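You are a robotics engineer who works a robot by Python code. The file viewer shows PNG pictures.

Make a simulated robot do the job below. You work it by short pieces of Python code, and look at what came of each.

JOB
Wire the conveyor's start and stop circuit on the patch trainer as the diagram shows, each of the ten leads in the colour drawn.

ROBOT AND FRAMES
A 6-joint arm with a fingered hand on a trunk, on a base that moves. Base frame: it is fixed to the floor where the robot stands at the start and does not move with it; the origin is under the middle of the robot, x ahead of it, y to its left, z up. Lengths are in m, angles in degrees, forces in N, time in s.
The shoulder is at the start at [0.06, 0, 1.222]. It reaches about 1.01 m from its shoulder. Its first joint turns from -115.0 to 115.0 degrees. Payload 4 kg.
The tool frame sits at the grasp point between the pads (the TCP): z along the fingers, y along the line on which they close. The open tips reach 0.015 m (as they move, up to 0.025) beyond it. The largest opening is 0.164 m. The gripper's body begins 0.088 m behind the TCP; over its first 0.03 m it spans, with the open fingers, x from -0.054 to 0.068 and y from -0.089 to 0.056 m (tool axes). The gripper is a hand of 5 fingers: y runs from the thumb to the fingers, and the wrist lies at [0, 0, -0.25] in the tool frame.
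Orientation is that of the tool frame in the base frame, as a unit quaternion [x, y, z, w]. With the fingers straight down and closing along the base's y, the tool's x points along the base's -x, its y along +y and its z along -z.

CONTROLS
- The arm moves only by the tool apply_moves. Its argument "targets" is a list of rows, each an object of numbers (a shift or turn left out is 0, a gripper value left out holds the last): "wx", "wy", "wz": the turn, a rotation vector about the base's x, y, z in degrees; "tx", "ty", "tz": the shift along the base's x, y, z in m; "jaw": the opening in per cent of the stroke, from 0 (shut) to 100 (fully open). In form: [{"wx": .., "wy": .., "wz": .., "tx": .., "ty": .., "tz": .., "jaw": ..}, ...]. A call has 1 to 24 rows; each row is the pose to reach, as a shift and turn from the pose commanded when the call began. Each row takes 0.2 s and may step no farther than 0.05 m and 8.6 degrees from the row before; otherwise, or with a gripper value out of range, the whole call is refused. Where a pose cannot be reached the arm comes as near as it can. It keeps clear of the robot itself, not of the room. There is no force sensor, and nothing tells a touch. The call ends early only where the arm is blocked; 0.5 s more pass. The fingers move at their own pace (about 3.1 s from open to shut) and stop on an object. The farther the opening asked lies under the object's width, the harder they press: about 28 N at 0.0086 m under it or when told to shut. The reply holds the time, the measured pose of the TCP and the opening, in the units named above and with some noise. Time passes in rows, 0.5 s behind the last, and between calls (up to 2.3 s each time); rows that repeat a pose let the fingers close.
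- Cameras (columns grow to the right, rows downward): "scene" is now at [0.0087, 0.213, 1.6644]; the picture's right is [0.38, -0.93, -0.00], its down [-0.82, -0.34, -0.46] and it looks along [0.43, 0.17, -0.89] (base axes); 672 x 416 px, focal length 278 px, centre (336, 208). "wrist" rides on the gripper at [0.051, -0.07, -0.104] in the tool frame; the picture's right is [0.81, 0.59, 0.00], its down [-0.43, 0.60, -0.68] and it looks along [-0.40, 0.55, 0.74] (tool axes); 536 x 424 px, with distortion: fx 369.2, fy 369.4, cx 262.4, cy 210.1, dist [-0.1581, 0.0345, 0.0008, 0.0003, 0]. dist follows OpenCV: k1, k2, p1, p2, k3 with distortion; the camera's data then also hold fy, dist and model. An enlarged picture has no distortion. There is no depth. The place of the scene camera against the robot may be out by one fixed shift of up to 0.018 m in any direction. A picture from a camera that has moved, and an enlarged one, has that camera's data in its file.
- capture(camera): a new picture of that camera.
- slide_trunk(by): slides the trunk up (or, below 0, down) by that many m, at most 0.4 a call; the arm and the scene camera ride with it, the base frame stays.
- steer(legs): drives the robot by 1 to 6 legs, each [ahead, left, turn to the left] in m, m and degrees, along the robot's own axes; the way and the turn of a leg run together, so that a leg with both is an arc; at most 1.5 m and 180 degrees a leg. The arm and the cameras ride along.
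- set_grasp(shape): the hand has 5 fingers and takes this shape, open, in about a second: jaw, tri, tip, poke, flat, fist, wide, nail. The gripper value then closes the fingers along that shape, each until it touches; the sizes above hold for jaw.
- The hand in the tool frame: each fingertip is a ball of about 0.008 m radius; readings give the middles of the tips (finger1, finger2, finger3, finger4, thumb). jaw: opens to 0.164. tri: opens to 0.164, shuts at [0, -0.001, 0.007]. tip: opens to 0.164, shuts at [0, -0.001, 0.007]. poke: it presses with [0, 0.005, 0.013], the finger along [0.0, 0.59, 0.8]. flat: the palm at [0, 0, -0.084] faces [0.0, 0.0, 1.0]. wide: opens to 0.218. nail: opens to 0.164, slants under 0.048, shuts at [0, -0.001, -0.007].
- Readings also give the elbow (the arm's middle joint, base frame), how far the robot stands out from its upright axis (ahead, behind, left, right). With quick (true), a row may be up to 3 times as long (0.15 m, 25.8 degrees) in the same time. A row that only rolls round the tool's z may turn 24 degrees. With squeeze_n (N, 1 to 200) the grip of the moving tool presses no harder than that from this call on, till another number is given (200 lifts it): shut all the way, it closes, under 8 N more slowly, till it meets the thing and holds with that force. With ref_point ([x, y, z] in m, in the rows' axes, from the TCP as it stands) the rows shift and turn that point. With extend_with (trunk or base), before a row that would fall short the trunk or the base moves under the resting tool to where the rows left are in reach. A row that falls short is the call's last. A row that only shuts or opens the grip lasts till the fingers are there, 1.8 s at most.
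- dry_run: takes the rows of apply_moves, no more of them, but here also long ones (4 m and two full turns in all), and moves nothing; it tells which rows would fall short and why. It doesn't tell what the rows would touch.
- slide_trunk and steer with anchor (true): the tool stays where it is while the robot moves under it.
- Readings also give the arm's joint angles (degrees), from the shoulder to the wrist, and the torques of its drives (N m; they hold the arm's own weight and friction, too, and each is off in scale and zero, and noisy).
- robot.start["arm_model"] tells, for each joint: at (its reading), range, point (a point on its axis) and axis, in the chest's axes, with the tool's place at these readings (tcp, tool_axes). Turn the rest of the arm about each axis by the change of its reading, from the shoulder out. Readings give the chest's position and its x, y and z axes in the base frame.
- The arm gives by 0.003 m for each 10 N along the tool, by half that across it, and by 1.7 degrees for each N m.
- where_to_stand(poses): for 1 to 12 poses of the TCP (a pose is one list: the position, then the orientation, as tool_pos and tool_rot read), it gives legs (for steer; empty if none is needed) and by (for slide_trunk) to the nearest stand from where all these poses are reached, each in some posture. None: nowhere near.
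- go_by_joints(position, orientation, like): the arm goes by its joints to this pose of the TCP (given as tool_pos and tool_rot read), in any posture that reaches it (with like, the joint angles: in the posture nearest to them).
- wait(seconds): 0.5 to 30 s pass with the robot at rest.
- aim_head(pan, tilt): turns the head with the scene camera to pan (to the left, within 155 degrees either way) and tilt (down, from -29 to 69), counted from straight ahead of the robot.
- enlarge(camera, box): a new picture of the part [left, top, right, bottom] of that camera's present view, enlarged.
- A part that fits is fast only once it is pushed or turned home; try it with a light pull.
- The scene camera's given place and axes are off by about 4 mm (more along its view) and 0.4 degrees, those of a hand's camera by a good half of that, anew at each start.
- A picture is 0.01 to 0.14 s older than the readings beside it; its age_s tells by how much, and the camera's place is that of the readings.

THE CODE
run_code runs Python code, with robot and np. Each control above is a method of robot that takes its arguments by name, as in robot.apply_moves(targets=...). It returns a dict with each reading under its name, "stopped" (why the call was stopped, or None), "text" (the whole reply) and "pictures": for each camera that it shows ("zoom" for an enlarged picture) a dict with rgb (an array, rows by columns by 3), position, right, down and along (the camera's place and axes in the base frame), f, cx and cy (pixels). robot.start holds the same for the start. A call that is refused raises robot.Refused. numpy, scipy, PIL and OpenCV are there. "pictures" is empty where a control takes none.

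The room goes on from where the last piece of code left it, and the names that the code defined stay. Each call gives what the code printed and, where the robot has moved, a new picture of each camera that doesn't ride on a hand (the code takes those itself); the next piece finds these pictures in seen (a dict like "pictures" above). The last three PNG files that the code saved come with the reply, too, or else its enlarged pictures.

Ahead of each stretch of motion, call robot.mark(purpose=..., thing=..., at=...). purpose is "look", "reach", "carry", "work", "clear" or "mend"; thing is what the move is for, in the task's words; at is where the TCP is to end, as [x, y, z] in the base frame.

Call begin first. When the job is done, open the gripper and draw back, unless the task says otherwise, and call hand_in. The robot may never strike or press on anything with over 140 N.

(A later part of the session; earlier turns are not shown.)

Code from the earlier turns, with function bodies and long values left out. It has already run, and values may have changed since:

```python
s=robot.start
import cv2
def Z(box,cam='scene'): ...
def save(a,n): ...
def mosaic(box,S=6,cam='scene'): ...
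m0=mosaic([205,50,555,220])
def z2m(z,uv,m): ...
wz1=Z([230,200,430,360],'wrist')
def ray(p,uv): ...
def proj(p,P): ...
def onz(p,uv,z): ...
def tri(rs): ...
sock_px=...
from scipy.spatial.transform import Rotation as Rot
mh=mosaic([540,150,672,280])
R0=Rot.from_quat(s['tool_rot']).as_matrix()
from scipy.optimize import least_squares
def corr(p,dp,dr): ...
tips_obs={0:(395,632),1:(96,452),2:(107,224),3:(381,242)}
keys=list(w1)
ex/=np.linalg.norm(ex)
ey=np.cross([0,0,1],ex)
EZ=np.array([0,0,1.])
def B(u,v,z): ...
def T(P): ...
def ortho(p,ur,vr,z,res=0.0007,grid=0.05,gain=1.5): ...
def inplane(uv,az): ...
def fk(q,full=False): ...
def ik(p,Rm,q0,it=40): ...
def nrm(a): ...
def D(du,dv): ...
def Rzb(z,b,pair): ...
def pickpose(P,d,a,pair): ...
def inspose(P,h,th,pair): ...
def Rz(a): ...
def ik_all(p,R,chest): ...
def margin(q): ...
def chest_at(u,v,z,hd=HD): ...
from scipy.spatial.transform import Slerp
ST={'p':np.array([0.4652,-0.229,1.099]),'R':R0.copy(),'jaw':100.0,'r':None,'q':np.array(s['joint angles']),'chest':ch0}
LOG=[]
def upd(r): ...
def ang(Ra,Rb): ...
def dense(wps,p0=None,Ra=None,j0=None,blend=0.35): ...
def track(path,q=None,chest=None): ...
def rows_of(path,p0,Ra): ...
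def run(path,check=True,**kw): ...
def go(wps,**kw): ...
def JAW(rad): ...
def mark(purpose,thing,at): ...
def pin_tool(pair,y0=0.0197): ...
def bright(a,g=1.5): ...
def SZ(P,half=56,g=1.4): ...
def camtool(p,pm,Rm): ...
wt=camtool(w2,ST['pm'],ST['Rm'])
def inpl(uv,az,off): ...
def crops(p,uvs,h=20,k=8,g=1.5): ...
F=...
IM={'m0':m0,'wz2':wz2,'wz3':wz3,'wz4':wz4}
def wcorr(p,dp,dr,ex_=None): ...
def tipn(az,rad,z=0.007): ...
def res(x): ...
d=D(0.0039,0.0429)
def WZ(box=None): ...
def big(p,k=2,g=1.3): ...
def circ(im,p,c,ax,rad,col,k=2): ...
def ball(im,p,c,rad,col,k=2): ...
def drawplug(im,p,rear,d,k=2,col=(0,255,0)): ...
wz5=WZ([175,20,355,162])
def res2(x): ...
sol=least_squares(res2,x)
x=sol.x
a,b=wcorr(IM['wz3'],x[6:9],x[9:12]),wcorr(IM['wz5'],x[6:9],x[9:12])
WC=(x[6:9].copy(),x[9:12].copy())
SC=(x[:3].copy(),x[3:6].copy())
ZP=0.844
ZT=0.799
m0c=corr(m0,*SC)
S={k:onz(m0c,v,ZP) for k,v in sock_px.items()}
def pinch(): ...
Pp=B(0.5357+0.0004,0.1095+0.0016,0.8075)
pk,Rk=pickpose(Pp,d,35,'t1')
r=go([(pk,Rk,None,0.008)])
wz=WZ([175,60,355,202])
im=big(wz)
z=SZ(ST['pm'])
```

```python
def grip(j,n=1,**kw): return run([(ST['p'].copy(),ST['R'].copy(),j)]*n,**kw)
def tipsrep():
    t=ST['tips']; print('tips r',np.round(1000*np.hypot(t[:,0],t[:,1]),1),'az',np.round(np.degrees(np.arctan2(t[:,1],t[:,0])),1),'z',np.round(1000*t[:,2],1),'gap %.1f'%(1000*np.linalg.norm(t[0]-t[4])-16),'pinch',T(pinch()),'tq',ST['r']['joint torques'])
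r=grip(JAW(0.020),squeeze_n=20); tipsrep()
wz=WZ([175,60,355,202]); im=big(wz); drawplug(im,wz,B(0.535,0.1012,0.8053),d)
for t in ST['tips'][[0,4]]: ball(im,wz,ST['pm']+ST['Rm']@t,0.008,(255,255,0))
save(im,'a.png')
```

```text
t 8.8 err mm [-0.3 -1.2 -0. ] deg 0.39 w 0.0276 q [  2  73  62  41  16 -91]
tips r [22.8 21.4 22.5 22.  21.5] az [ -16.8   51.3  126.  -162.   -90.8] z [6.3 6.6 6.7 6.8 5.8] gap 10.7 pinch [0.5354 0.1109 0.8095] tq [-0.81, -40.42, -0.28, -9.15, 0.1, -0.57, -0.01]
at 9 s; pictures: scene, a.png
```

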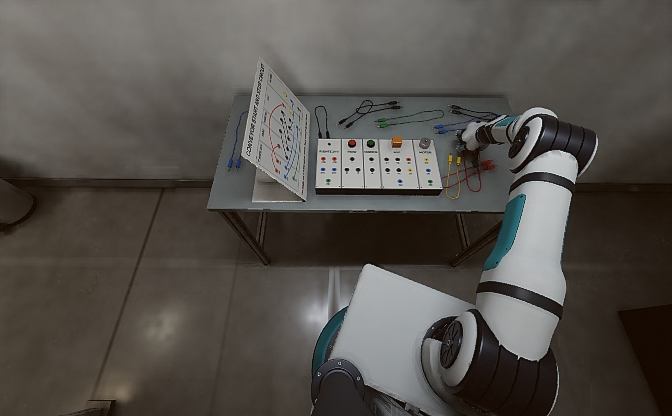

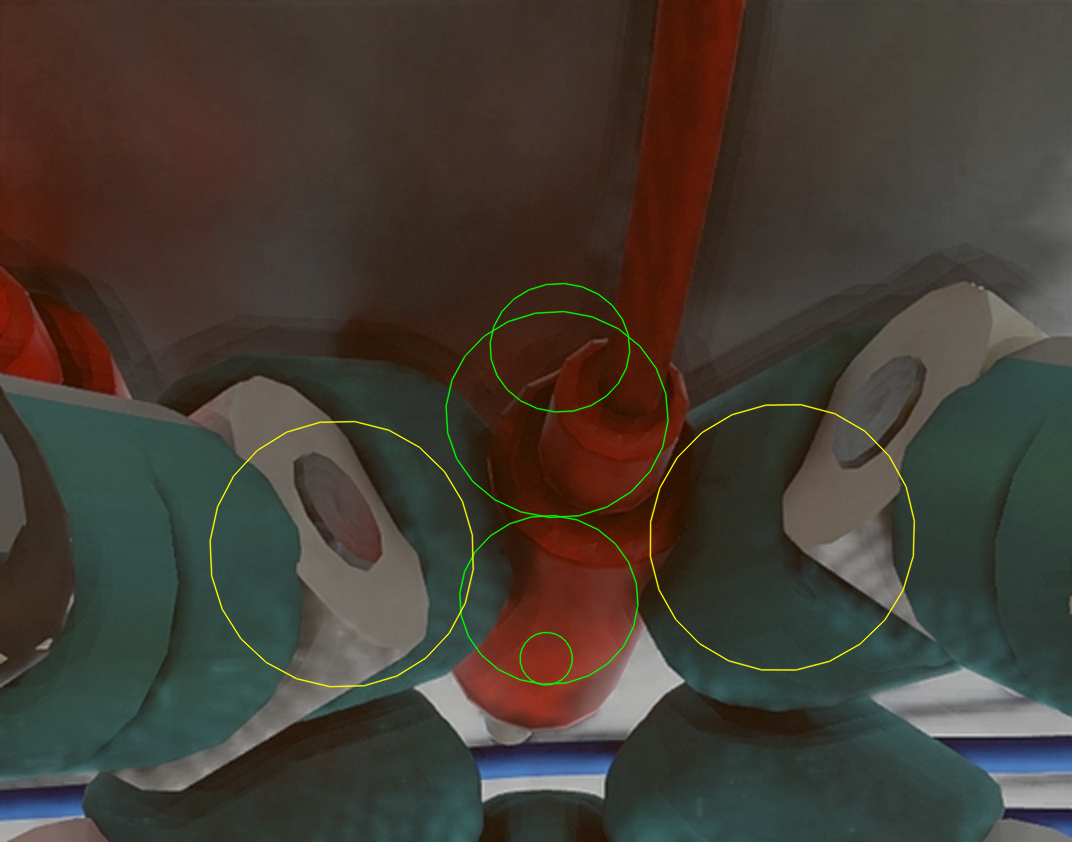

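```python
mark('carry','red lead, first plug',S['23']+0.03*EZ)
r=go([(ST['p']+0.02*EZ,ST['R'],None,0.008),(ST['p']+0.08*EZ-0.02*ey,ST['R'],None,0.025)]); tipsrep()
wz=WZ([175,60,355,202]); im=big(wz)
for t in ST['tips'][[0,4]]: ball(im,wz,ST['pm']+ST['Rm']@t,0.008,(255,255,0))
save(im,'a.png')
z=SZ(ST['pm']); save(big(z,1.5,1.5),'s.png')
```

```text
t 11.0 err mm [-0.2 -0.5  0.1] deg 0.24 w 0.0235 q [  3  60  73  40  17 -91]
tips r [18.1 11.9 13.2 11.8 16.7] az [  -6.    55.6  128.9 -161.3  -89.3] z [5.4 2.2 3.1 2.8 4.8] gap 7.2 pinch [0.5344 0.0952 0.8931] tq [-0.76, -39.15, -0.52, -9.56, 0.04, -0.57, 0.05]
at 11 s; pictures: scene, a.png, s.png
```

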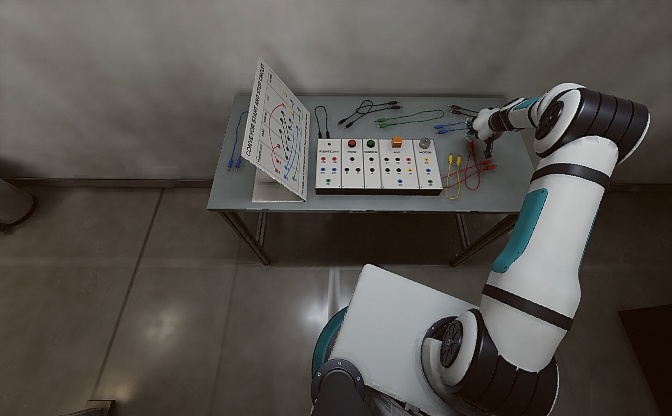

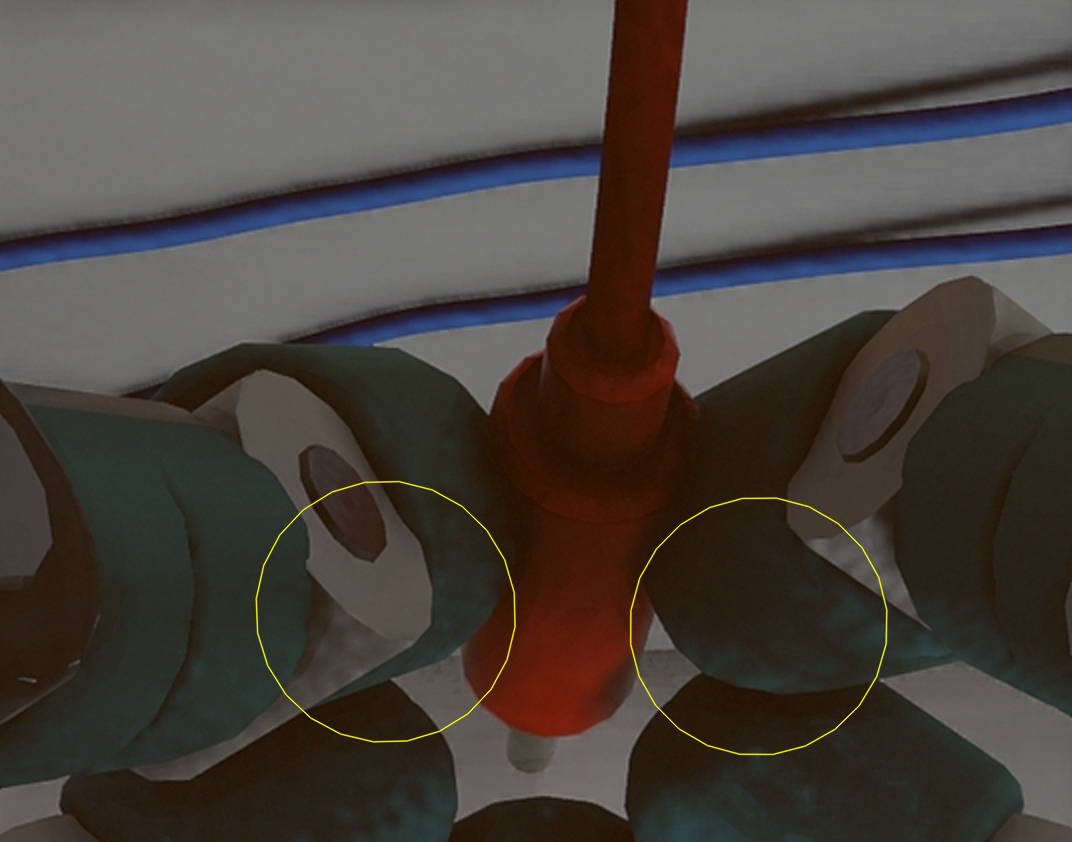

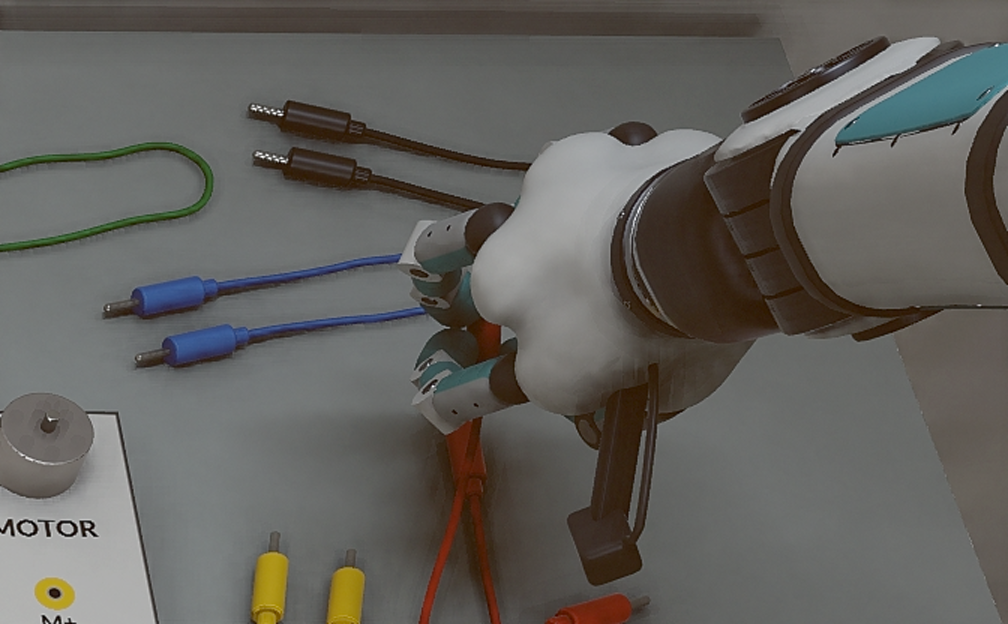

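```python
r=robot.wait(seconds=0.5); upd(r); tipsrep(); print(r['clock'],r['gripper_width'])
w=WZ(); im=big(w)
for t in ST['tips']: ball(im,w,ST['pm']+ST['Rm']@t,0.008,(255,255,0))
save(im,'a.png')
```

```text
tips r [20.6 17.1 16.6 17.3 19.2] az [ -10.3   54.3  126.2 -159.1  -90.9] z [6.  5.7 5.5 4.9 6.2] gap 9.8 pinch [0.5346 0.0931 0.8908] tq [-0.53, -39.22, -0.13, -9.5, 0.09, -0.69, 0.01]
11.7 0.0246
at 12 s; pictures: scene, a.png
```

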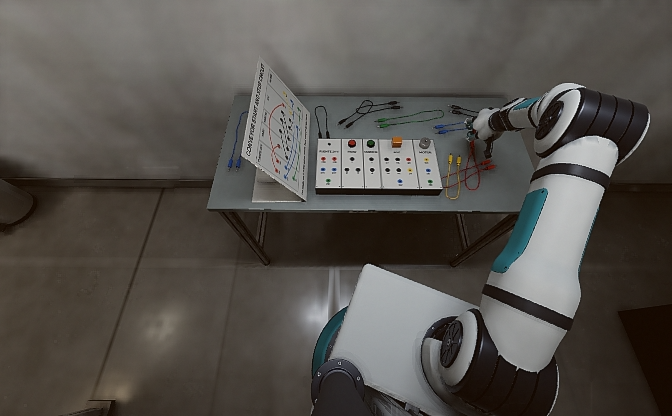

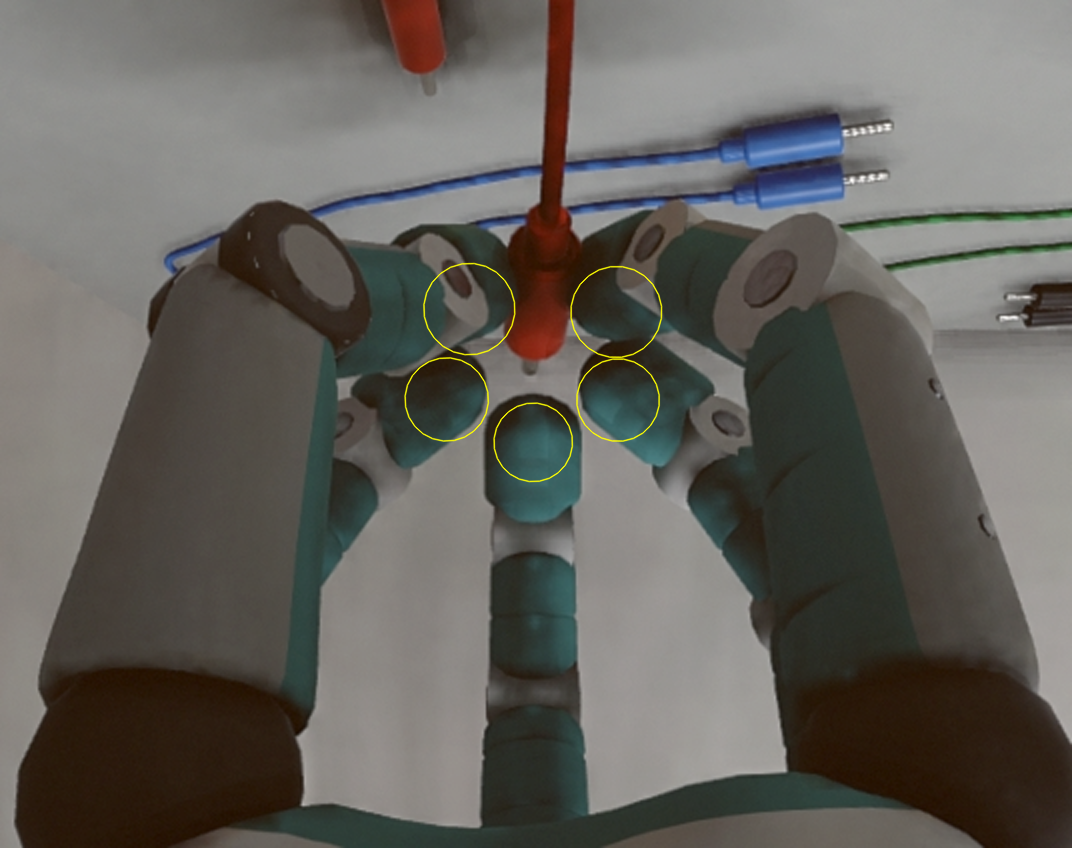

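```python
ims=[]
for i in range(3):
    r=robot.wait(seconds=0.5); upd(r); tipsrep(); print(r['clock'],r['gripper_width'])
    w=WZ([175,80,355,222]); im=big(w,1)
    for t in ST['tips']: ball(im,w,ST['pm']+ST['Rm']@t,0.008,(255,255,0),1)
    ims.append(im)
save(np.hstack(ims),'a.png')
```

```text
tips r [20.6 17.1 17.4 17.3 19.2] az [ -10.3   54.3  127.1 -159.1  -90.9] z [6.  5.7 5.9 4.9 6.2] gap 9.8 pinch [0.5346 0.0931 0.8907] tq [-0.89, -39.28, 0.0, -9.2, 0.06, -0.65, 0.05]
12.2 0.024
tips r [22.  17.1 18.4 18.5 19.2] az [ -15.    54.3  128.2 -159.1  -90.9] z [6.1 5.7 6.2 5.8 6.2] gap 9.4 pinch [0.5347 0.0922 0.89  ] tq [-0.47, -39.55, -0.27, -9.38, 0.02, -0.63, 0.04]
13.6 0.0245
tips r [22.  17.1 18.4 18.5 19.2] az [ -15.    54.3  128.2 -159.1  -90.9] z [6.1 5.7 6.2 5.8 6.2] gap 9.4 pinch [0.5347 0.0922 0.89  ] tq [-0.75, -39.4, -0.27, -9.72, -0.01, -0.61, -0.01]
14.1 0.0245
at 14 s; pictures: scene, a.png
```

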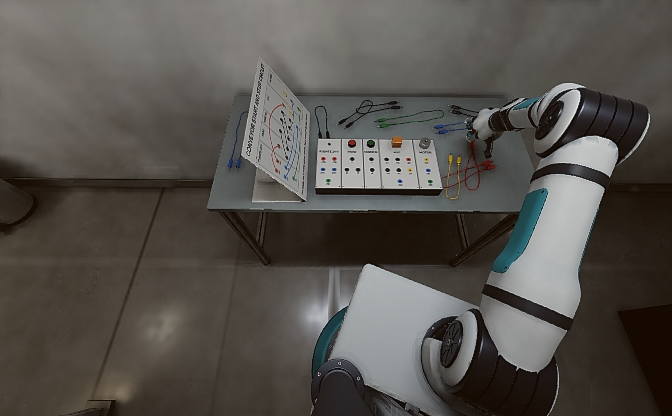

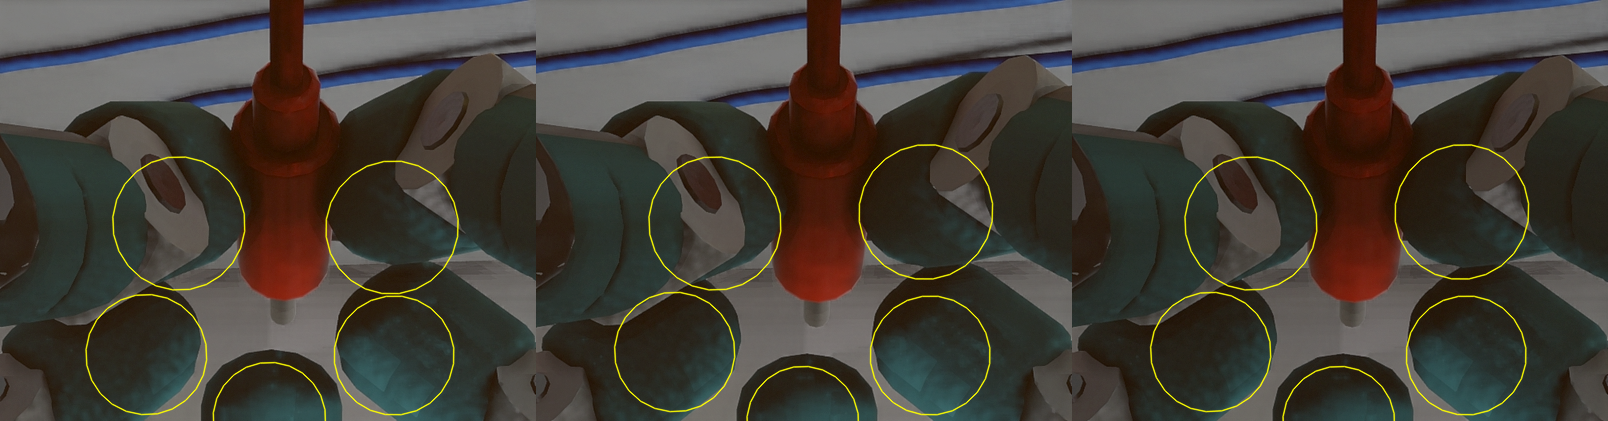

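```python
ph=np.radians(306); BT=np.array([np.cos(ph),np.sin(ph),0]); ZT_=np.array([0,0,1.]); CT=np.cross(ZT_,BT)
def totool(p): return camtool(p,ST['pm'],ST['Rm'])
def dtool(th,yaw=0):
    t,y=np.radians([th,yaw]); return np.cos(y)*(np.cos(t)*ZT_-np.sin(t)*BT)+np.sin(y)*CT
wtz=totool(w)
def resp(x):
    rear=x[0]*BT+x[1]*CT+x[2]*ZT_; dd=dtool(x[3],x[4]); r=[]
    r+=list(proj(wtz,rear)-(286,127)); r+=list(proj(wtz,rear+0.043*dd)-(278,315)); r+=list((proj(wtz,rear-0.008*dd)-(287,90))/2)
    r+=[(0.0126*wtz['f']/((rear-wtz['position'])@wtz['along'])-108)/1.5]
    pc=0.0185*BT+0.006*ZT_; e=pc-rear; r+=[np.linalg.norm(e-(e@dd)*dd)/0.003]
    return r
so=least_squares(resp,[0.025,0,0.002,55,0],x_scale=[.001,.001,.001,1,1]); print(so.x,np.round(so.fun,1))
xx=so.x; rear=xx[0]*BT+xx[1]*CT+xx[2]*ZT_; dd=dtool(xx[3],xx[4]); print('pinch from rear',(0.0185*BT+0.006*ZT_-rear)@dd)
im=big(w); drawplug(im,wtz,rear,dd); save(im,'a.png')
for n,uv in dict(FL=(662,826),FR=(1426,832),BL=(677,532),BR=(1369,538)).items(): print(n,T(onz(m0c,uv,ZP)))
for k in S: print(k,T(S[k]),end='; ')
```

```text
[ 0.0263  0.0013  0.0093 68.915  -0.1246] [-0.2  2.6  0.  -0.5  0.4 -4.1  0.2  2. ]
pinch from rear 0.006121669810544719
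FL [-0.0353 -0.1178  0.844 ]
FR [ 0.4027 -0.1156  0.844 ]
BL [-0.0365  0.1     0.844 ]
BR [0.4013 0.1013 0.844 ]
+24L [-0.0122  0.0066  0.844 ]; +24R [0.028  0.0068 0.844 ]; 0VL [-0.0117 -0.0406  0.844 ]; 0VR [ 0.0282 -0.0404  0.844 ]; PEL [ 0.0087 -0.0872  0.844 ]; 1 [0.093  0.0069 0.844 ]; 2L [ 0.0735 -0.0405  0.844 ]; 2R [ 0.1133 -0.0403  0.844 ]; 3 [0.1629 0.0072 0.844 ]; 4 [ 0.1633 -0.0399  0.844 ]; 13 [0.2181 0.0072 0.844 ]; 14 [ 0.2182 -0.0398  0.844 ]; A1T [0.2578 0.007  0.844 ]; A1B [ 0.258 -0.04   0.844]; 23 [0.2979 0.0072 0.844 ]; 24 [ 0.2981 -0.0394  0.844 ]; A2 [ 0.2585 -0.0868  0.844 ]; M+ [0.3627 0.0077 0.844 ]; M- [ 0.363  -0.0396  0.844 ]; PER [ 0.3633 -0.0863  0.844 ];
at 14 s; pictures: a.png
```

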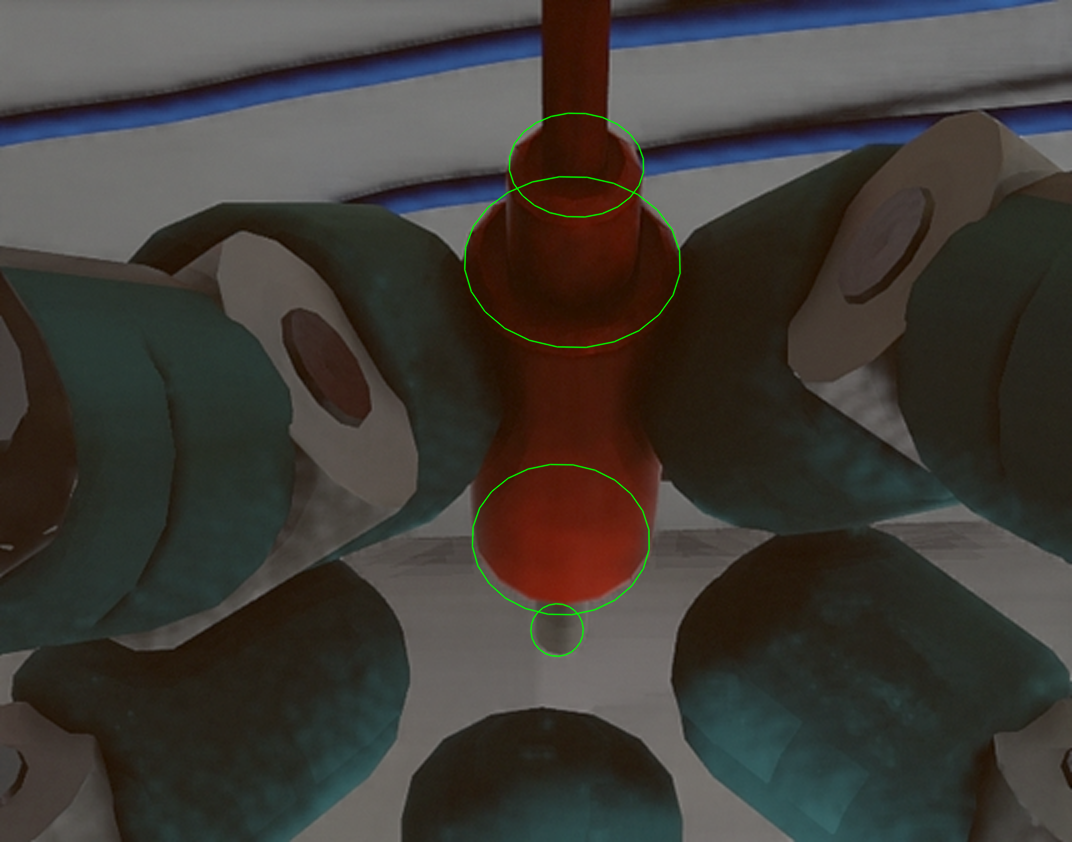

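```python
PIN=0.0185*BT+0.006*ZT_
def leanR(lam,h=None):
    h=-ey if h is None else h; l=np.radians(lam)
    return Rzb(-np.cos(l)*EZ-np.sin(l)*h, np.cos(l)*h-np.sin(l)*EZ,'t1')
def atpin(P,R,pt=None): return P-R@(PIN if pt is None else pt)
def vwall(u): return -0.1178+0.0022*(u+0.035)/0.438
Rv=leanR(0)
path=dense([(atpin(B(0.42,-0.10,0.93),leanR(12)),leanR(12),None,0.035),(atpin(B(0.34,vwall(0.34)-0.055,ZP+0.016),Rv),Rv,None,0.025)])
qs,mx,mg=track(path); print(len(path),mx,mg,np.round(qs[-1]))
r=run(path); tipsrep()
w=WZ([175,40,355,182]); save(big(w),'a.png')
z=SZ(ST['pm']); save(big(z,1.5,1.5),'s.png')
```

```text
12 6.0207681665798845 35.999551314046386 [-12.  42.   0. 111.  -0.  27. -46.]
t 17.0 err mm [ 1.  -1.   1.8] deg 0.19 w 0.0238 q [-12  42 111   0  27 -46]
tips r [19.6 19.6 19.  20.1 20.6] az [ -17.8   56.9  123.9 -162.6  -91.4] z [6.9 7.1 5.8 6.8 6.6] gap 8.1 pinch [ 0.3415 -0.1695  0.8611] tq [-0.74, -30.22, -0.14, -6.01, -0.06, 0.08, 0.0]
at 17 s; pictures: scene, a.png, s.png
```

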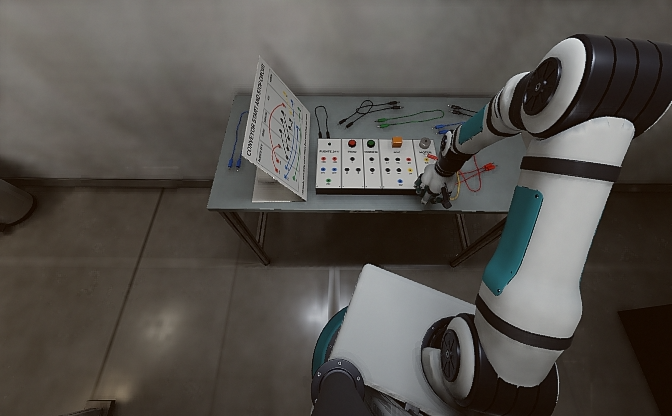

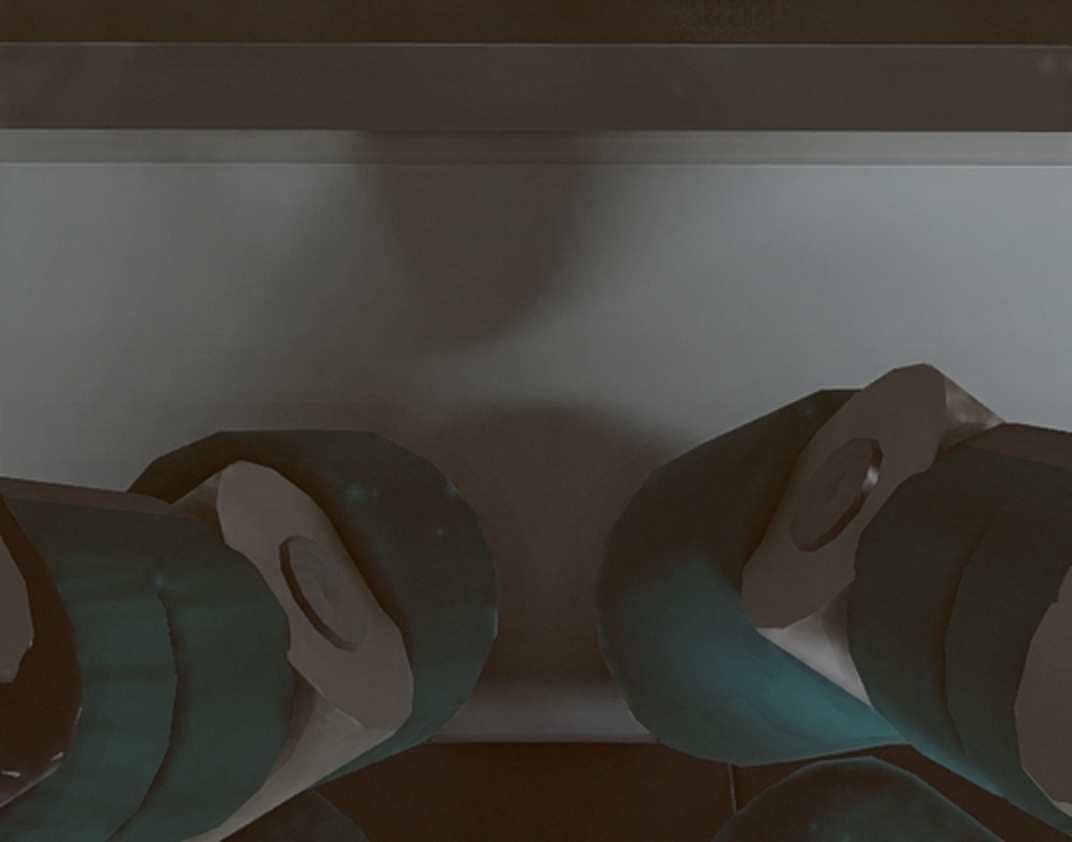

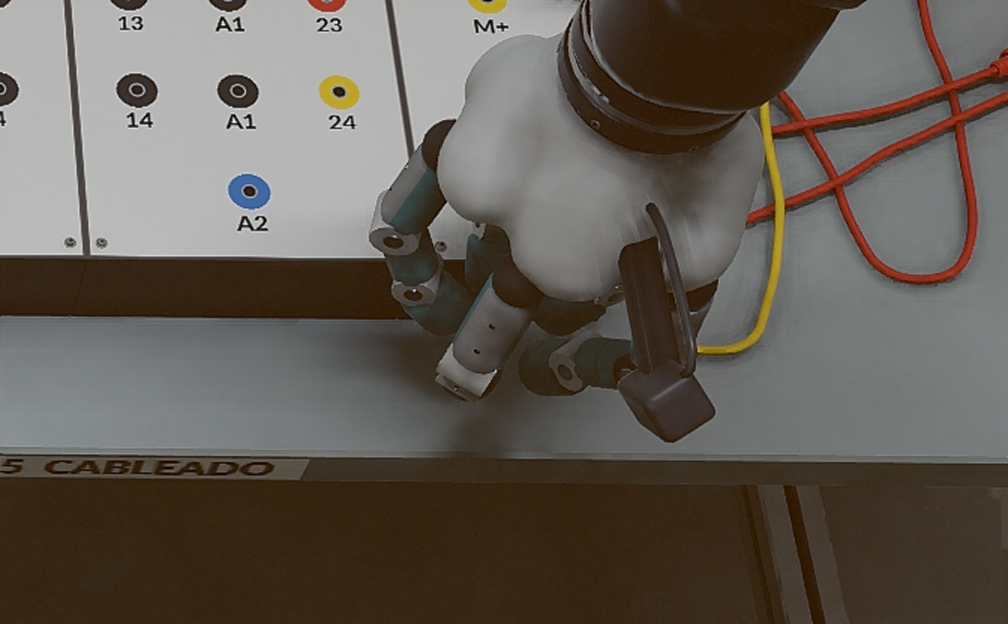

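```python
z=SZ(B(0.48,0.02,0.82),56); save(big(z,1.5,1.5),'s.png')
w=WZ(); save(big(w),'a.png')
```

```text
at 17 s; pictures: s.png, a.png
```

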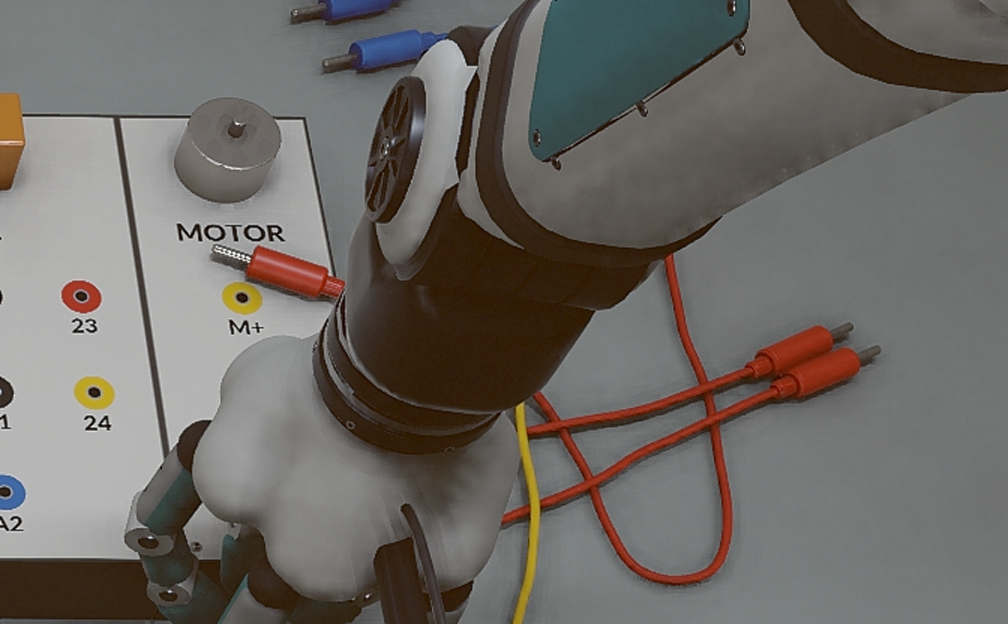

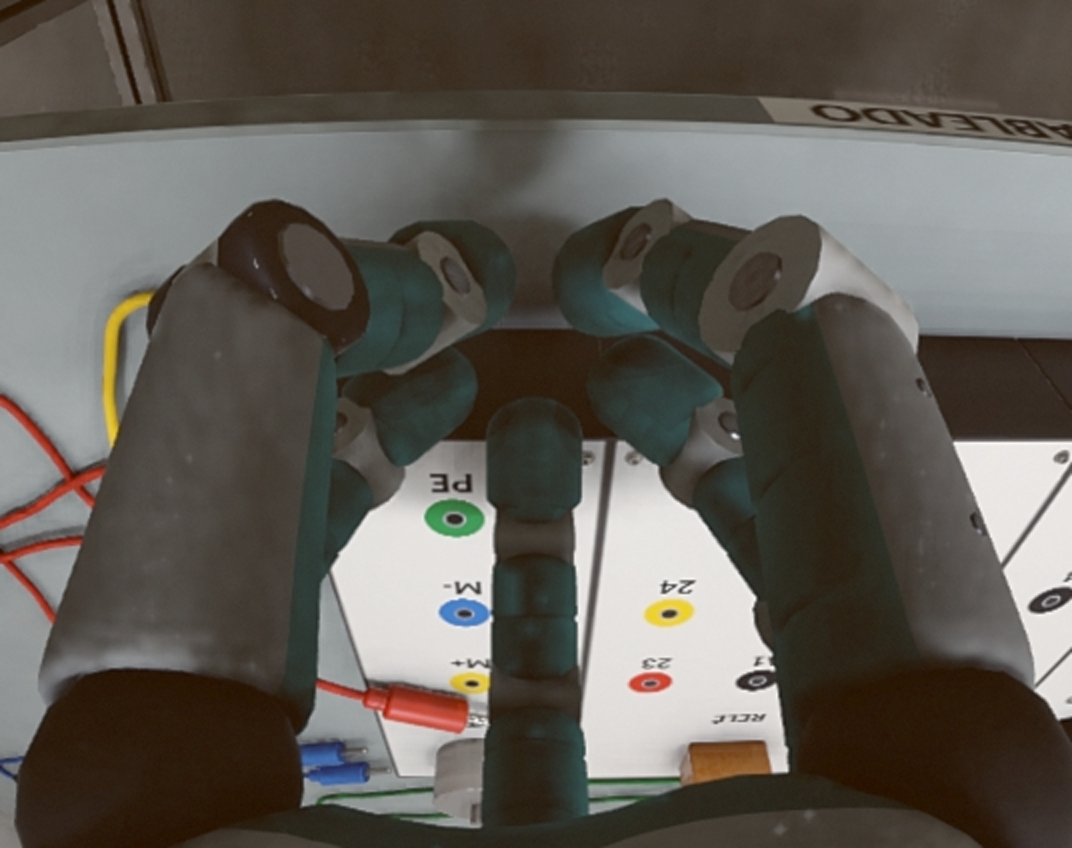

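```python
def rect(p,c,h,res,z):
    g=np.arange(-h,h+1e-9,res); U,V=np.meshgrid(g,-g); P=np.array([c[0],c[1],z])+U[...,None]*ex+V[...,None]*ey
    uv=proj(p,P.reshape(-1,3)).reshape(U.shape+(2,)).astype(np.float32)
    return cv2.remap(p['rgb'],uv[...,0],uv[...,1],cv2.INTER_CUBIC)
def findsock(p,c,z=None,rad=0.0079,search=0.005):
    """centre of the socket's disc; returns point on plane, rms, share of good rays"""
    z=ZP if z is None else z; res=0.0001; h=0.016
    im=rect(p,c,h,res,z).astype(float).min(2); im=cv2.GaussianBlur(im,(0,0),1.5); n=im.shape[0]; m=(n-1)/2
    t=np.linspace(0,2*np.pi,72,endpoint=False); cs,sn=np.cos(t),np.sin(t)
    from scipy.ndimage import map_coordinates as mc
    best=None
    for du in np.arange(-search,search+1e-9,0.0005):
        for dv in np.arange(-search,search+1e-9,0.0005):
            a=mc(im,[m-(dv+(rad+0.0008)*sn)/res,m+(du+(rad+0.0008)*cs)/res],order=1); b=mc(im,[m-(dv+(rad-0.0008)*sn)/res,m+(du+(rad-0.0008)*cs)/res],order=1)
            sc=np.clip(a-b,0,None).mean()
            if best is None or sc>best[0]: best=(sc,du,dv)
    _,du,dv=best; rs=np.arange(rad-0.0015,rad+0.0015,0.00005); pts=[];gs=[]
    for c_,s_ in zip(cs,sn):
        pr=mc(im,[m-(dv+rs*s_)/res,m+(du+rs*c_)/res],order=1); g=np.gradient(pr); i=np.argmax(g); gs.append(pr[min(i+12,len(pr)-1)]-pr[max(i-12,0)]); pts.append((du+rs[i]*c_,dv+rs[i]*s_))
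    pts=np.array(pts); gs=np.array(gs); ok=gs>0.5*np.percentile(gs,80)
    f=lambda x:(np.hypot(pts[ok,0]-x[0],pts[ok,1]-x[1])-x[2])
    so=least_squares(f,[du,dv,rad],loss='soft_l1',f_scale=0.0001,x_scale=0.001)
    return np.array([c[0],c[1],z])+so.x[0]*ex+so.x[1]*ey, so.x[2], np.median(np.abs(so.fun)), ok.mean()
def zoomat(P,half=45,cam='wrist'):
    p0=WZ(); u,v=proj(p0,P); hh=half*424/536
    u=np.clip(u,half,536-half); v=np.clip(v,hh,424-hh)
    return Z([float(u-half),float(v-hh),float(u+half),float(v+hh)],'wrist')
OBS=[]
def obs_socks(names,raw=None,tag=None,kind='w'):
    tag=tag or 'v%d'%len(LOG)
    for k in names:
        p=raw if raw is not None else zoomat(S[k]); pc=wcorr(p,*WC) if kind=='w' else corr(p,*SC)
        P,rad,e,ok=findsock(pc,S[k]); 
        good=e<0.00025 and ok>0.6
        print(tag,k,np.round(1000*(T(P)-T(S[k]))[:2],1),'r %.2f e %.2f ok %.2f'%(rad*1000,e*1000,ok),good)
        if good: OBS.append((tag,kind,k,{a:b for a,b in p.items() if a!='rgb'},proj(pc,P)))
obs_socks(list(S),m0,'m0','s')
obs_socks(keys[:-1],wz1,'wz1')
obs_socks(['PER','M-','M+','24','23','14'])
print('out')
```

```text
m0 +24L [0.1 0.1] r 8.08 e 0.05 ok 1.00 True
m0 +24R [-0.  0.] r 8.04 e 0.06 ok 1.00 True
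m0 0VL [-0.1  0.1] r 8.06 e 0.04 ok 1.00 True
m0 0VR [-0.   0.1] r 8.09 e 0.06 ok 1.00 True
m0 PEL [-0.2 -0.1] r 8.03 e 0.05 ok 1.00 True
m0 1 [-0.1  0. ] r 8.11 e 0.06 ok 1.00 True
m0 2L [-0.2  0.3] r 8.14 e 0.05 ok 1.00 True
m0 2R [-0.1  0.2] r 8.11 e 0.06 ok 1.00 True
m0 3 [ 0. -0.] r 8.10 e 0.06 ok 1.00 True
m0 4 [-0.1 -0. ] r 8.14 e 0.05 ok 1.00 True
m0 13 [-0.3  0.1] r 8.09 e 0.06 ok 1.00 True
m0 14 [-0.1  0.1] r 8.13 e 0.06 ok 1.00 True
m0 A1T [-0.1  0.4] r 8.14 e 0.06 ok 1.00 True
m0 A1B [0.  0.4] r 8.08 e 0.05 ok 1.00 True
m0 23 [-0.2  0.3] r 8.05 e 0.05 ok 1.00 True
m0 24 [-0.1 -0.1] r 8.00 e 0.08 ok 1.00 True
m0 A2 [-0.3  0.2] r 8.09 e 0.06 ok 1.00 True
m0 M+ [-0.1 -0. ] r 8.05 e 0.06 ok 1.00 True
m0 M- [-0.   0.3] r 8.10 e 0.06 ok 1.00 True
m0 PER [-0.2  0.1] r 8.07 e 0.06 ok 1.00 True
wz1 PER [0.  0.2] r 8.00 e 0.07 ok 1.00 True
wz1 M- [0.3 0.2] r 8.04 e 0.06 ok 1.00 True
wz1 M+ [ 0.4 -0.5] r 7.98 e 0.13 ok 1.00 True
wz1 A2 [-0.   0.3] r 8.01 e 0.06 ok 1.00 True
wz1 24 [ 0.3 -0.2] r 7.92 e 0.15 ok 1.00 True
wz1 23 [ 0.5 -0.1] r 7.92 e 0.09 ok 1.00 True
wz1 A1B [0.5 0.3] r 8.02 e 0.07 ok 1.00 True
wz1 A1T [0.5 0. ] r 8.04 e 0.07 ok 1.00 True
wz1 14 [ 0.4 -0.1] r 8.06 e 0.09 ok 1.00 True
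wz1 13 [ 0.4 -0.3] r 8.05 e 0.09 ok 1.00 True
wz1 4 [ 0.5 -0.2] r 8.05 e 0.06 ok 1.00 True
wz1 3 [ 0.7 -0.4] r 8.01 e 0.12 ok 1.00 True
wz1 2R [ 0.5 -0. ] r 8.07 e 0.10 ok 1.00 True
wz1 1 [ 0.7 -0.4] r 8.02 e 0.09 ok 1.00 True
v11 PER [-0.9 -2.2] r 7.94 e 0.04 ok 1.00 True
v11 M- [-0.8 -3.1] r 7.96 e 0.03 ok 0.93 True
v11 M+ [-0.8 -4.5] r 7.92 e 0.03 ok 0.75 True
v11 24 [ 0.3 -3.3] r 7.92 e 0.03 ok 1.00 True
v11 23 [ 0.3 -4. ] r 7.92 e 0.03 ok 1.00 True
v11 14 [-0.4 -3.7] r 8.24 e 0.22 ok 0.28 False
out
at 17 s; pictures: 098_zoom.png, 100_zoom.png, 102_zoom.png
```

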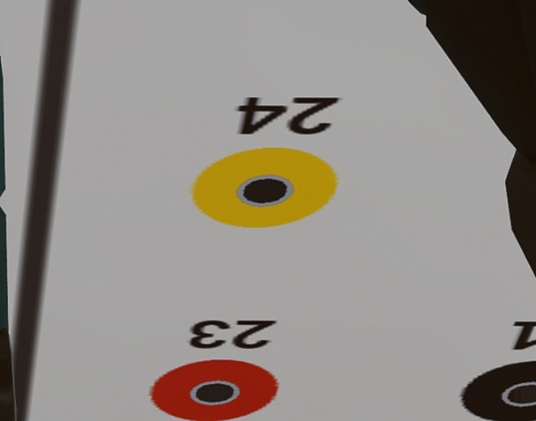

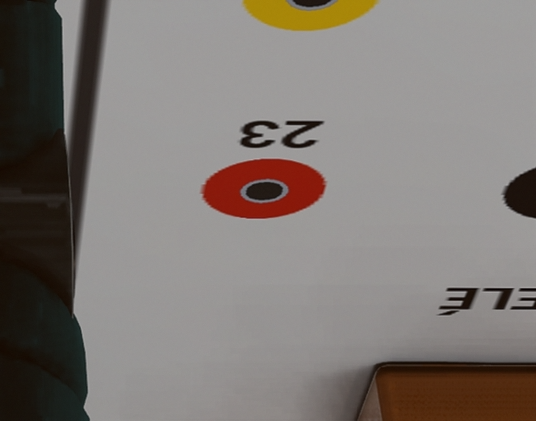

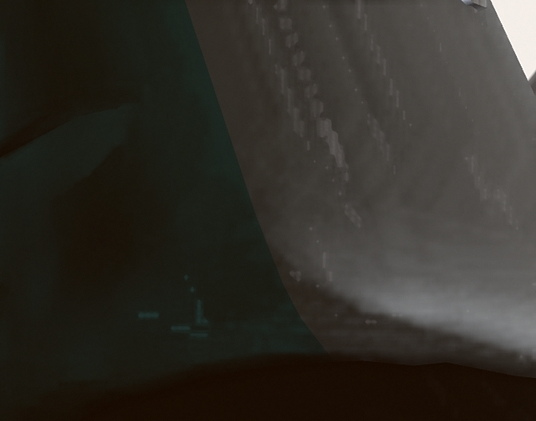

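```python
SK=list(S)
def bundle(verbose=True):
    global SC,WC,ZP,ZT,S
    tags=sorted({o[0] for o in OBS if o[1]=='w'})+['wz3','wz5']
    def unpack(x): return x[14:54].reshape(20,2),{t:x[54+6*i:60+6*i] for i,t in enumerate(tags)}
    def res(x):
        sk,nz=unpack(x); sc=lambda p:corr(p,x[0:3],x[3:6]); zp,zt=x[12:14]
        def wc(p,t=None):
            q=wcorr(p,x[6:9],x[9:12])
            return corr(q,nz[t][:3],nz[t][3:]) if t else q
        r=list(x[0:3]/0.012)+list(x[3:6]/np.radians(0.3))+list(x[6:9]/0.002)+list(x[9:12]/np.radians(0.2))+[(zp-zt-0.0385)/0.002]
        for t in tags: r+=list(nz[t][:3]/0.0005)+list(nz[t][3:]/np.radians(0.1))
        for i,uv in tips_obs.items():
            P=np.array(s['tool_pos'])+R0@np.array(s['fingertips'][i]); r+=list((proj(sc(mh),P)-uv)/6)
        for t,kind,k,p,uv in OBS:
            c=wc(p,t) if kind=='w' else sc(p); P=B(*sk[SK.index(k)],zp); dep=(P-c['position'])@c['along']
            r+=list((proj(c,P)-uv)*dep/c['f']/(0.0001+0.0001*dep))
        TG={'wz2':'wz1','wz3':'wz3','wz4':'wz3','wz5':'wz5'}
        for k in F:
            if 'm0' not in F[k]: continue
            P=onz(sc(m0),F[k]['m0'],zt)
            for n in F[k]:
                if n!='m0':
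                    c=wc(IM[n],TG[n]); dep=(P-c['position'])@c['along']; r+=list((proj(c,P)-F[k][n])*dep/c['f']/0.0005)
        c=wc(wt)
        r+=list((2*proj(c,tipn(126,0.028,0.0062))-(532.5,465))/[3,5])
        r+=[(proj(c,tipn(54,0.028))[0]+proj(c,tipn(198,0.028))[0]-534.5)/3,(proj(c,tipn(-18,0.028))[0]+proj(c,tipn(-90,0.028))[0]-536)/3]
        return np.array(r)
    x0=np.r_[SC[0],SC[1],WC[0],WC[1],ZP,ZT+0.0063,np.array([T(S[k])[:2] for k in SK]).ravel(),np.zeros(6*len(tags))]
    so=least_squares(res,x0,x_scale=0.001,loss='soft_l1',f_scale=2,max_nfev=12); x=so.x; sd=np.sqrt(np.diag(np.linalg.inv(so.jac.T@so.jac)))
    SC=(x[:3].copy(),x[3:6].copy()); WC=(x[6:9].copy(),x[9:12].copy()); ZP=x[12]; ZT=x[13]-0.0063; sk,nz=unpack(x)
    S={k:B(*sk[i],ZP) for i,k in enumerate(SK)}
    print('SC',SC[0],np.degrees(SC[1]),'WC',WC[0],np.degrees(WC[1]),'ZP,ZT',ZP,ZT,'cost',so.cost,len(so.fun)); print('sd',sd[6:16])
    if verbose:
        for t in tags: print(t,np.round(1000*nz[t][:3],2),np.round(np.degrees(nz[t][3:]),2))
        print({k:np.round(1000*sk[i],1).tolist() for i,k in enumerate(SK)})
bundle(); m0c=corr(m0,*SC)
z=SZ(B(0.48,0.02,0.82),56); w=WZ([130,300,290,424])
save(np.hstack([ortho(z,(0.33,0.43),(-0.02,0.06),ZP+0.0063,res=0.00015,grid=0.01),ortho(w,(0.33,0.43),(-0.02,0.06),ZP+0.0063,res=0.00015,grid=0.01)]),'a.png')
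```

```text
SC [-0.0158 -0.0085  0.0006] [-0.0383  0.1219  0.237 ] WC [-0.0027 -0.0006 -0.002 ] [-0.2225  0.2439 -0.0898] ZP,ZT 0.8436757716989511 0.7985130253427598 cost 13.146914968035372 149
sd [0.0004 0.0008 0.001  0.0017 0.0019 0.0016 0.001  0.0011 0.0014 0.0017]
v11 [ 0.2  -0.11  0.81] [ 0.02 -0.08 -0.01]
wz1 [-0.29 -0.1  -0.43] [-0.01  0.02  0.05]
wz3 [ 0.03 -0.18 -0.42] [-0.    0.02 -0.03]
wz5 [0.09 0.03 0.21] [ 0.01 -0.02  0.  ]
{'+24L': [-12.1, 6.4], '+24R': [27.9, 6.5], '0VL': [-11.8, -40.7], '0VR': [28.1, -40.6], 'PEL': [8.4, -87.6], '1': [92.9, 6.7], '2L': [73.2, -40.4], '2R': [113.1, -40.3], '3': [162.9, 6.9], '4': [163.1, -40.1], '13': [217.8, 7.1], '14': [218.1, -39.9], 'A1T': [257.8, 7.3], 'A1B': [258.0, -39.7], '23': [297.8, 7.4], '24': [298.0, -39.6], 'A2': [258.2, -86.6], 'M+': [362.7, 7.6], 'M-': [362.9, -39.4], 'PER': [363.2, -86.2]}
at 17 s; pictures: a.png
```

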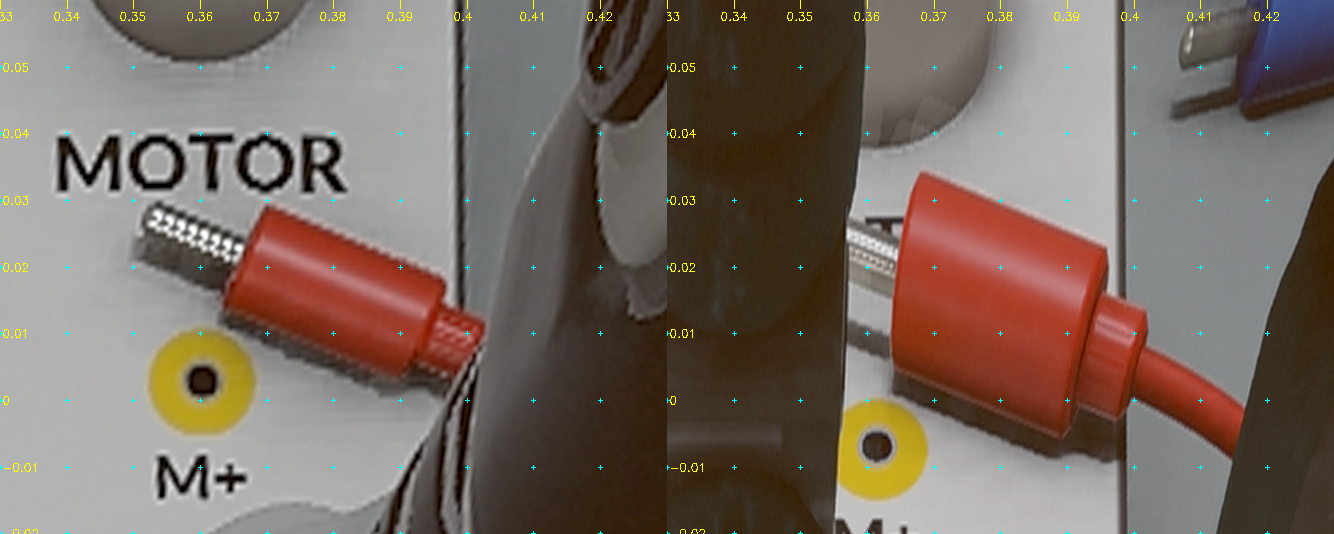

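```python
d=D(-0.932,0.362); rear=B(0.394,0.0108,ZP+0.0063)
def pickR(d,a):
    a=np.radians(a); return Rzb(np.sin(a)*d-np.cos(a)*EZ,-np.cos(a)*d-np.sin(a)*EZ,'t1')
PO=0.0226*BT+0.006*ZT_   # middle between the two tips when open to r=0.028
Rk=pickR(d,45); Pp=rear+0.0085*d; Pp[2]=ZP+0.0088; pk=atpin(Pp,Rk,PO)
mark('mend','red lead, first plug',pk)
Rmid=Slerp([0,1],Rot.from_matrix([ST['R'],Rk]))(0.6).as_matrix()
path=dense([(B(0.39,-0.09,0.92),Rmid,JAW(0.028)),(pk+0.05*EZ-0.01*d,Rk,None,0.03),(pk+0.02*EZ,Rk,None,0.02)])
qs,mx,mg=track(path); print(len(path),mx,mg,np.round(qs[-1]))
r=run(path); tipsrep()
w=WZ([175,20,355,162]); im=big(w); drawplug(im,w,rear,d); save(im,'a.png')
```

```text
12 18.178991423925794 7.763473546689966 [   4.   66.    0.   70.   53.   62. -164.]
t 19.9 err mm [ 0.5 -1.2  1.4] deg 0.08 w 0.0393 q [   4   65   70   53   62 -164]
tips r [27.  27.7 28.4 27.8 27.9] az [ -16.8   54.   126.7 -163.1  -91. ] z [7.1 6.6 6.3 6.6 6.7] gap 17.2 pinch [0.3855 0.0133 0.8737] tq [-0.42, -38.91, -0.1, -8.01, 0.58, 0.59, -0.02]
at 20 s; pictures: scene, a.png
```

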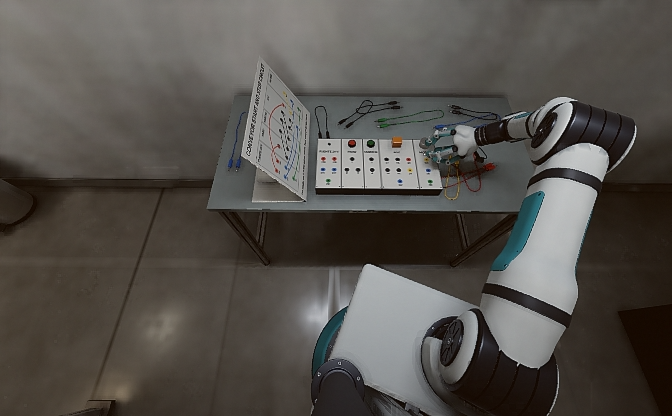

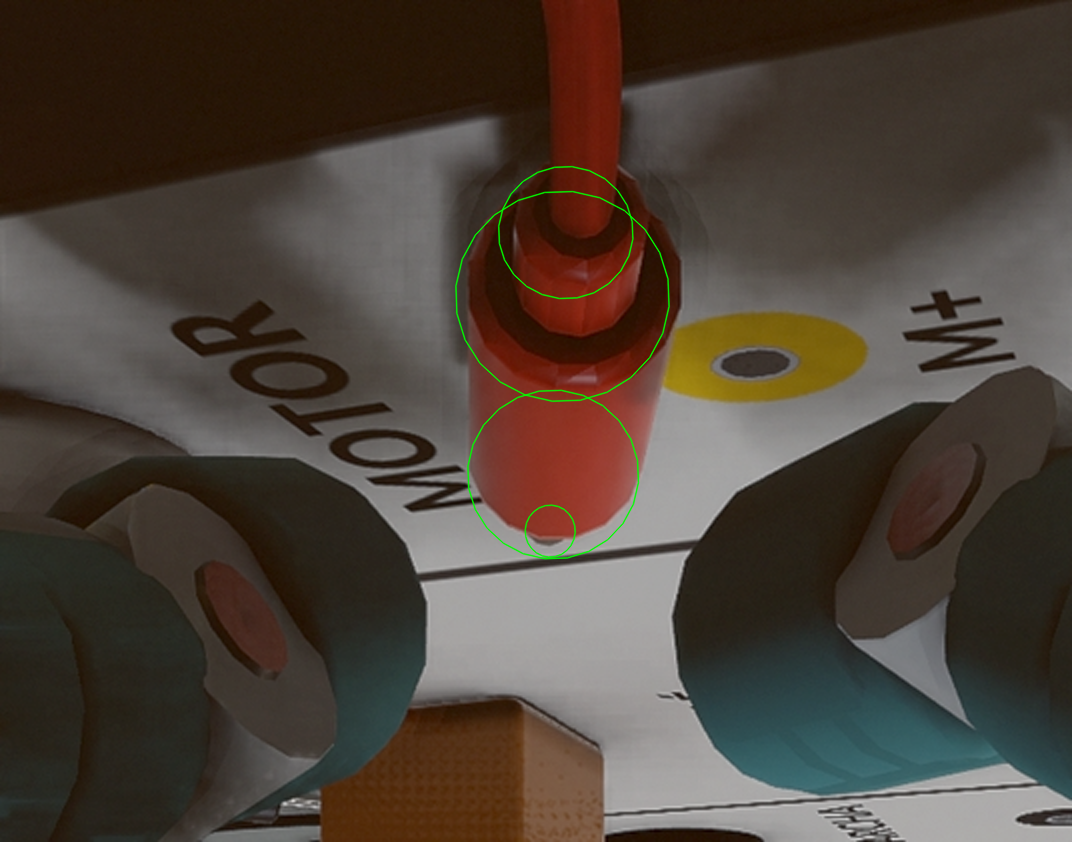

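```python
obs_socks(['M+'])
side=ST['R']@CT
pk=ST['p']-0.0212*EZ+0.0011*w['right']*[1,1,0]
r=go([(pk,Rk,None,0.008)]); tipsrep()
pth=[(pk,Rk,JAW(0.016))]*2+[(pk+EZ*h,Rk,0) for h in (0.003,0.008,0.014,0.021,0.028,0.03)]
r=run(pth,squeeze_n=30); tipsrep()
w=WZ([175,60,355,202]); im=big(w); save(im,'a.png')
z=SZ(ST['pm']); save(big(z,1.5,1.5),'s.png')
```

```text
v12 M+ [ 3.2 -1.2] r 7.89 e 0.04 ok 0.85 True
t 20.9 err mm [ 2.3 -0.3  1.4] deg 0.17 w 0.0393 q [   4   68   69   53   61 -165]
tips r [27.2 27.7 28.4 27.8 26.4] az [ -15.8   54.   126.7 -163.1  -89.3] z [5.7 6.6 6.3 6.6 5.8] gap 16.1 pinch [0.3871 0.012  0.8537] tq [-0.58, -34.99, -0.22, -6.82, 0.08, 0.35, 0.05]
t 23.0 err mm [-0.6  0.2  1.2] deg 0.28 w 0.0 q [   4   64   72   53   62 -164]
tips r [9.7 4.  9.4 7.4 7.5] az [ -22.3   51.1  117.1 -166.   -88.5] z [ 9.6  8.5  8.9 10.2  8.4] gap -6.3 pinch [0.3728 0.0173 0.8912] tq [-0.67, -38.11, -0.39, -8.42, 0.51, 0.8, 0.03]
at 23 s; pictures: scene, a.png, s.png
```

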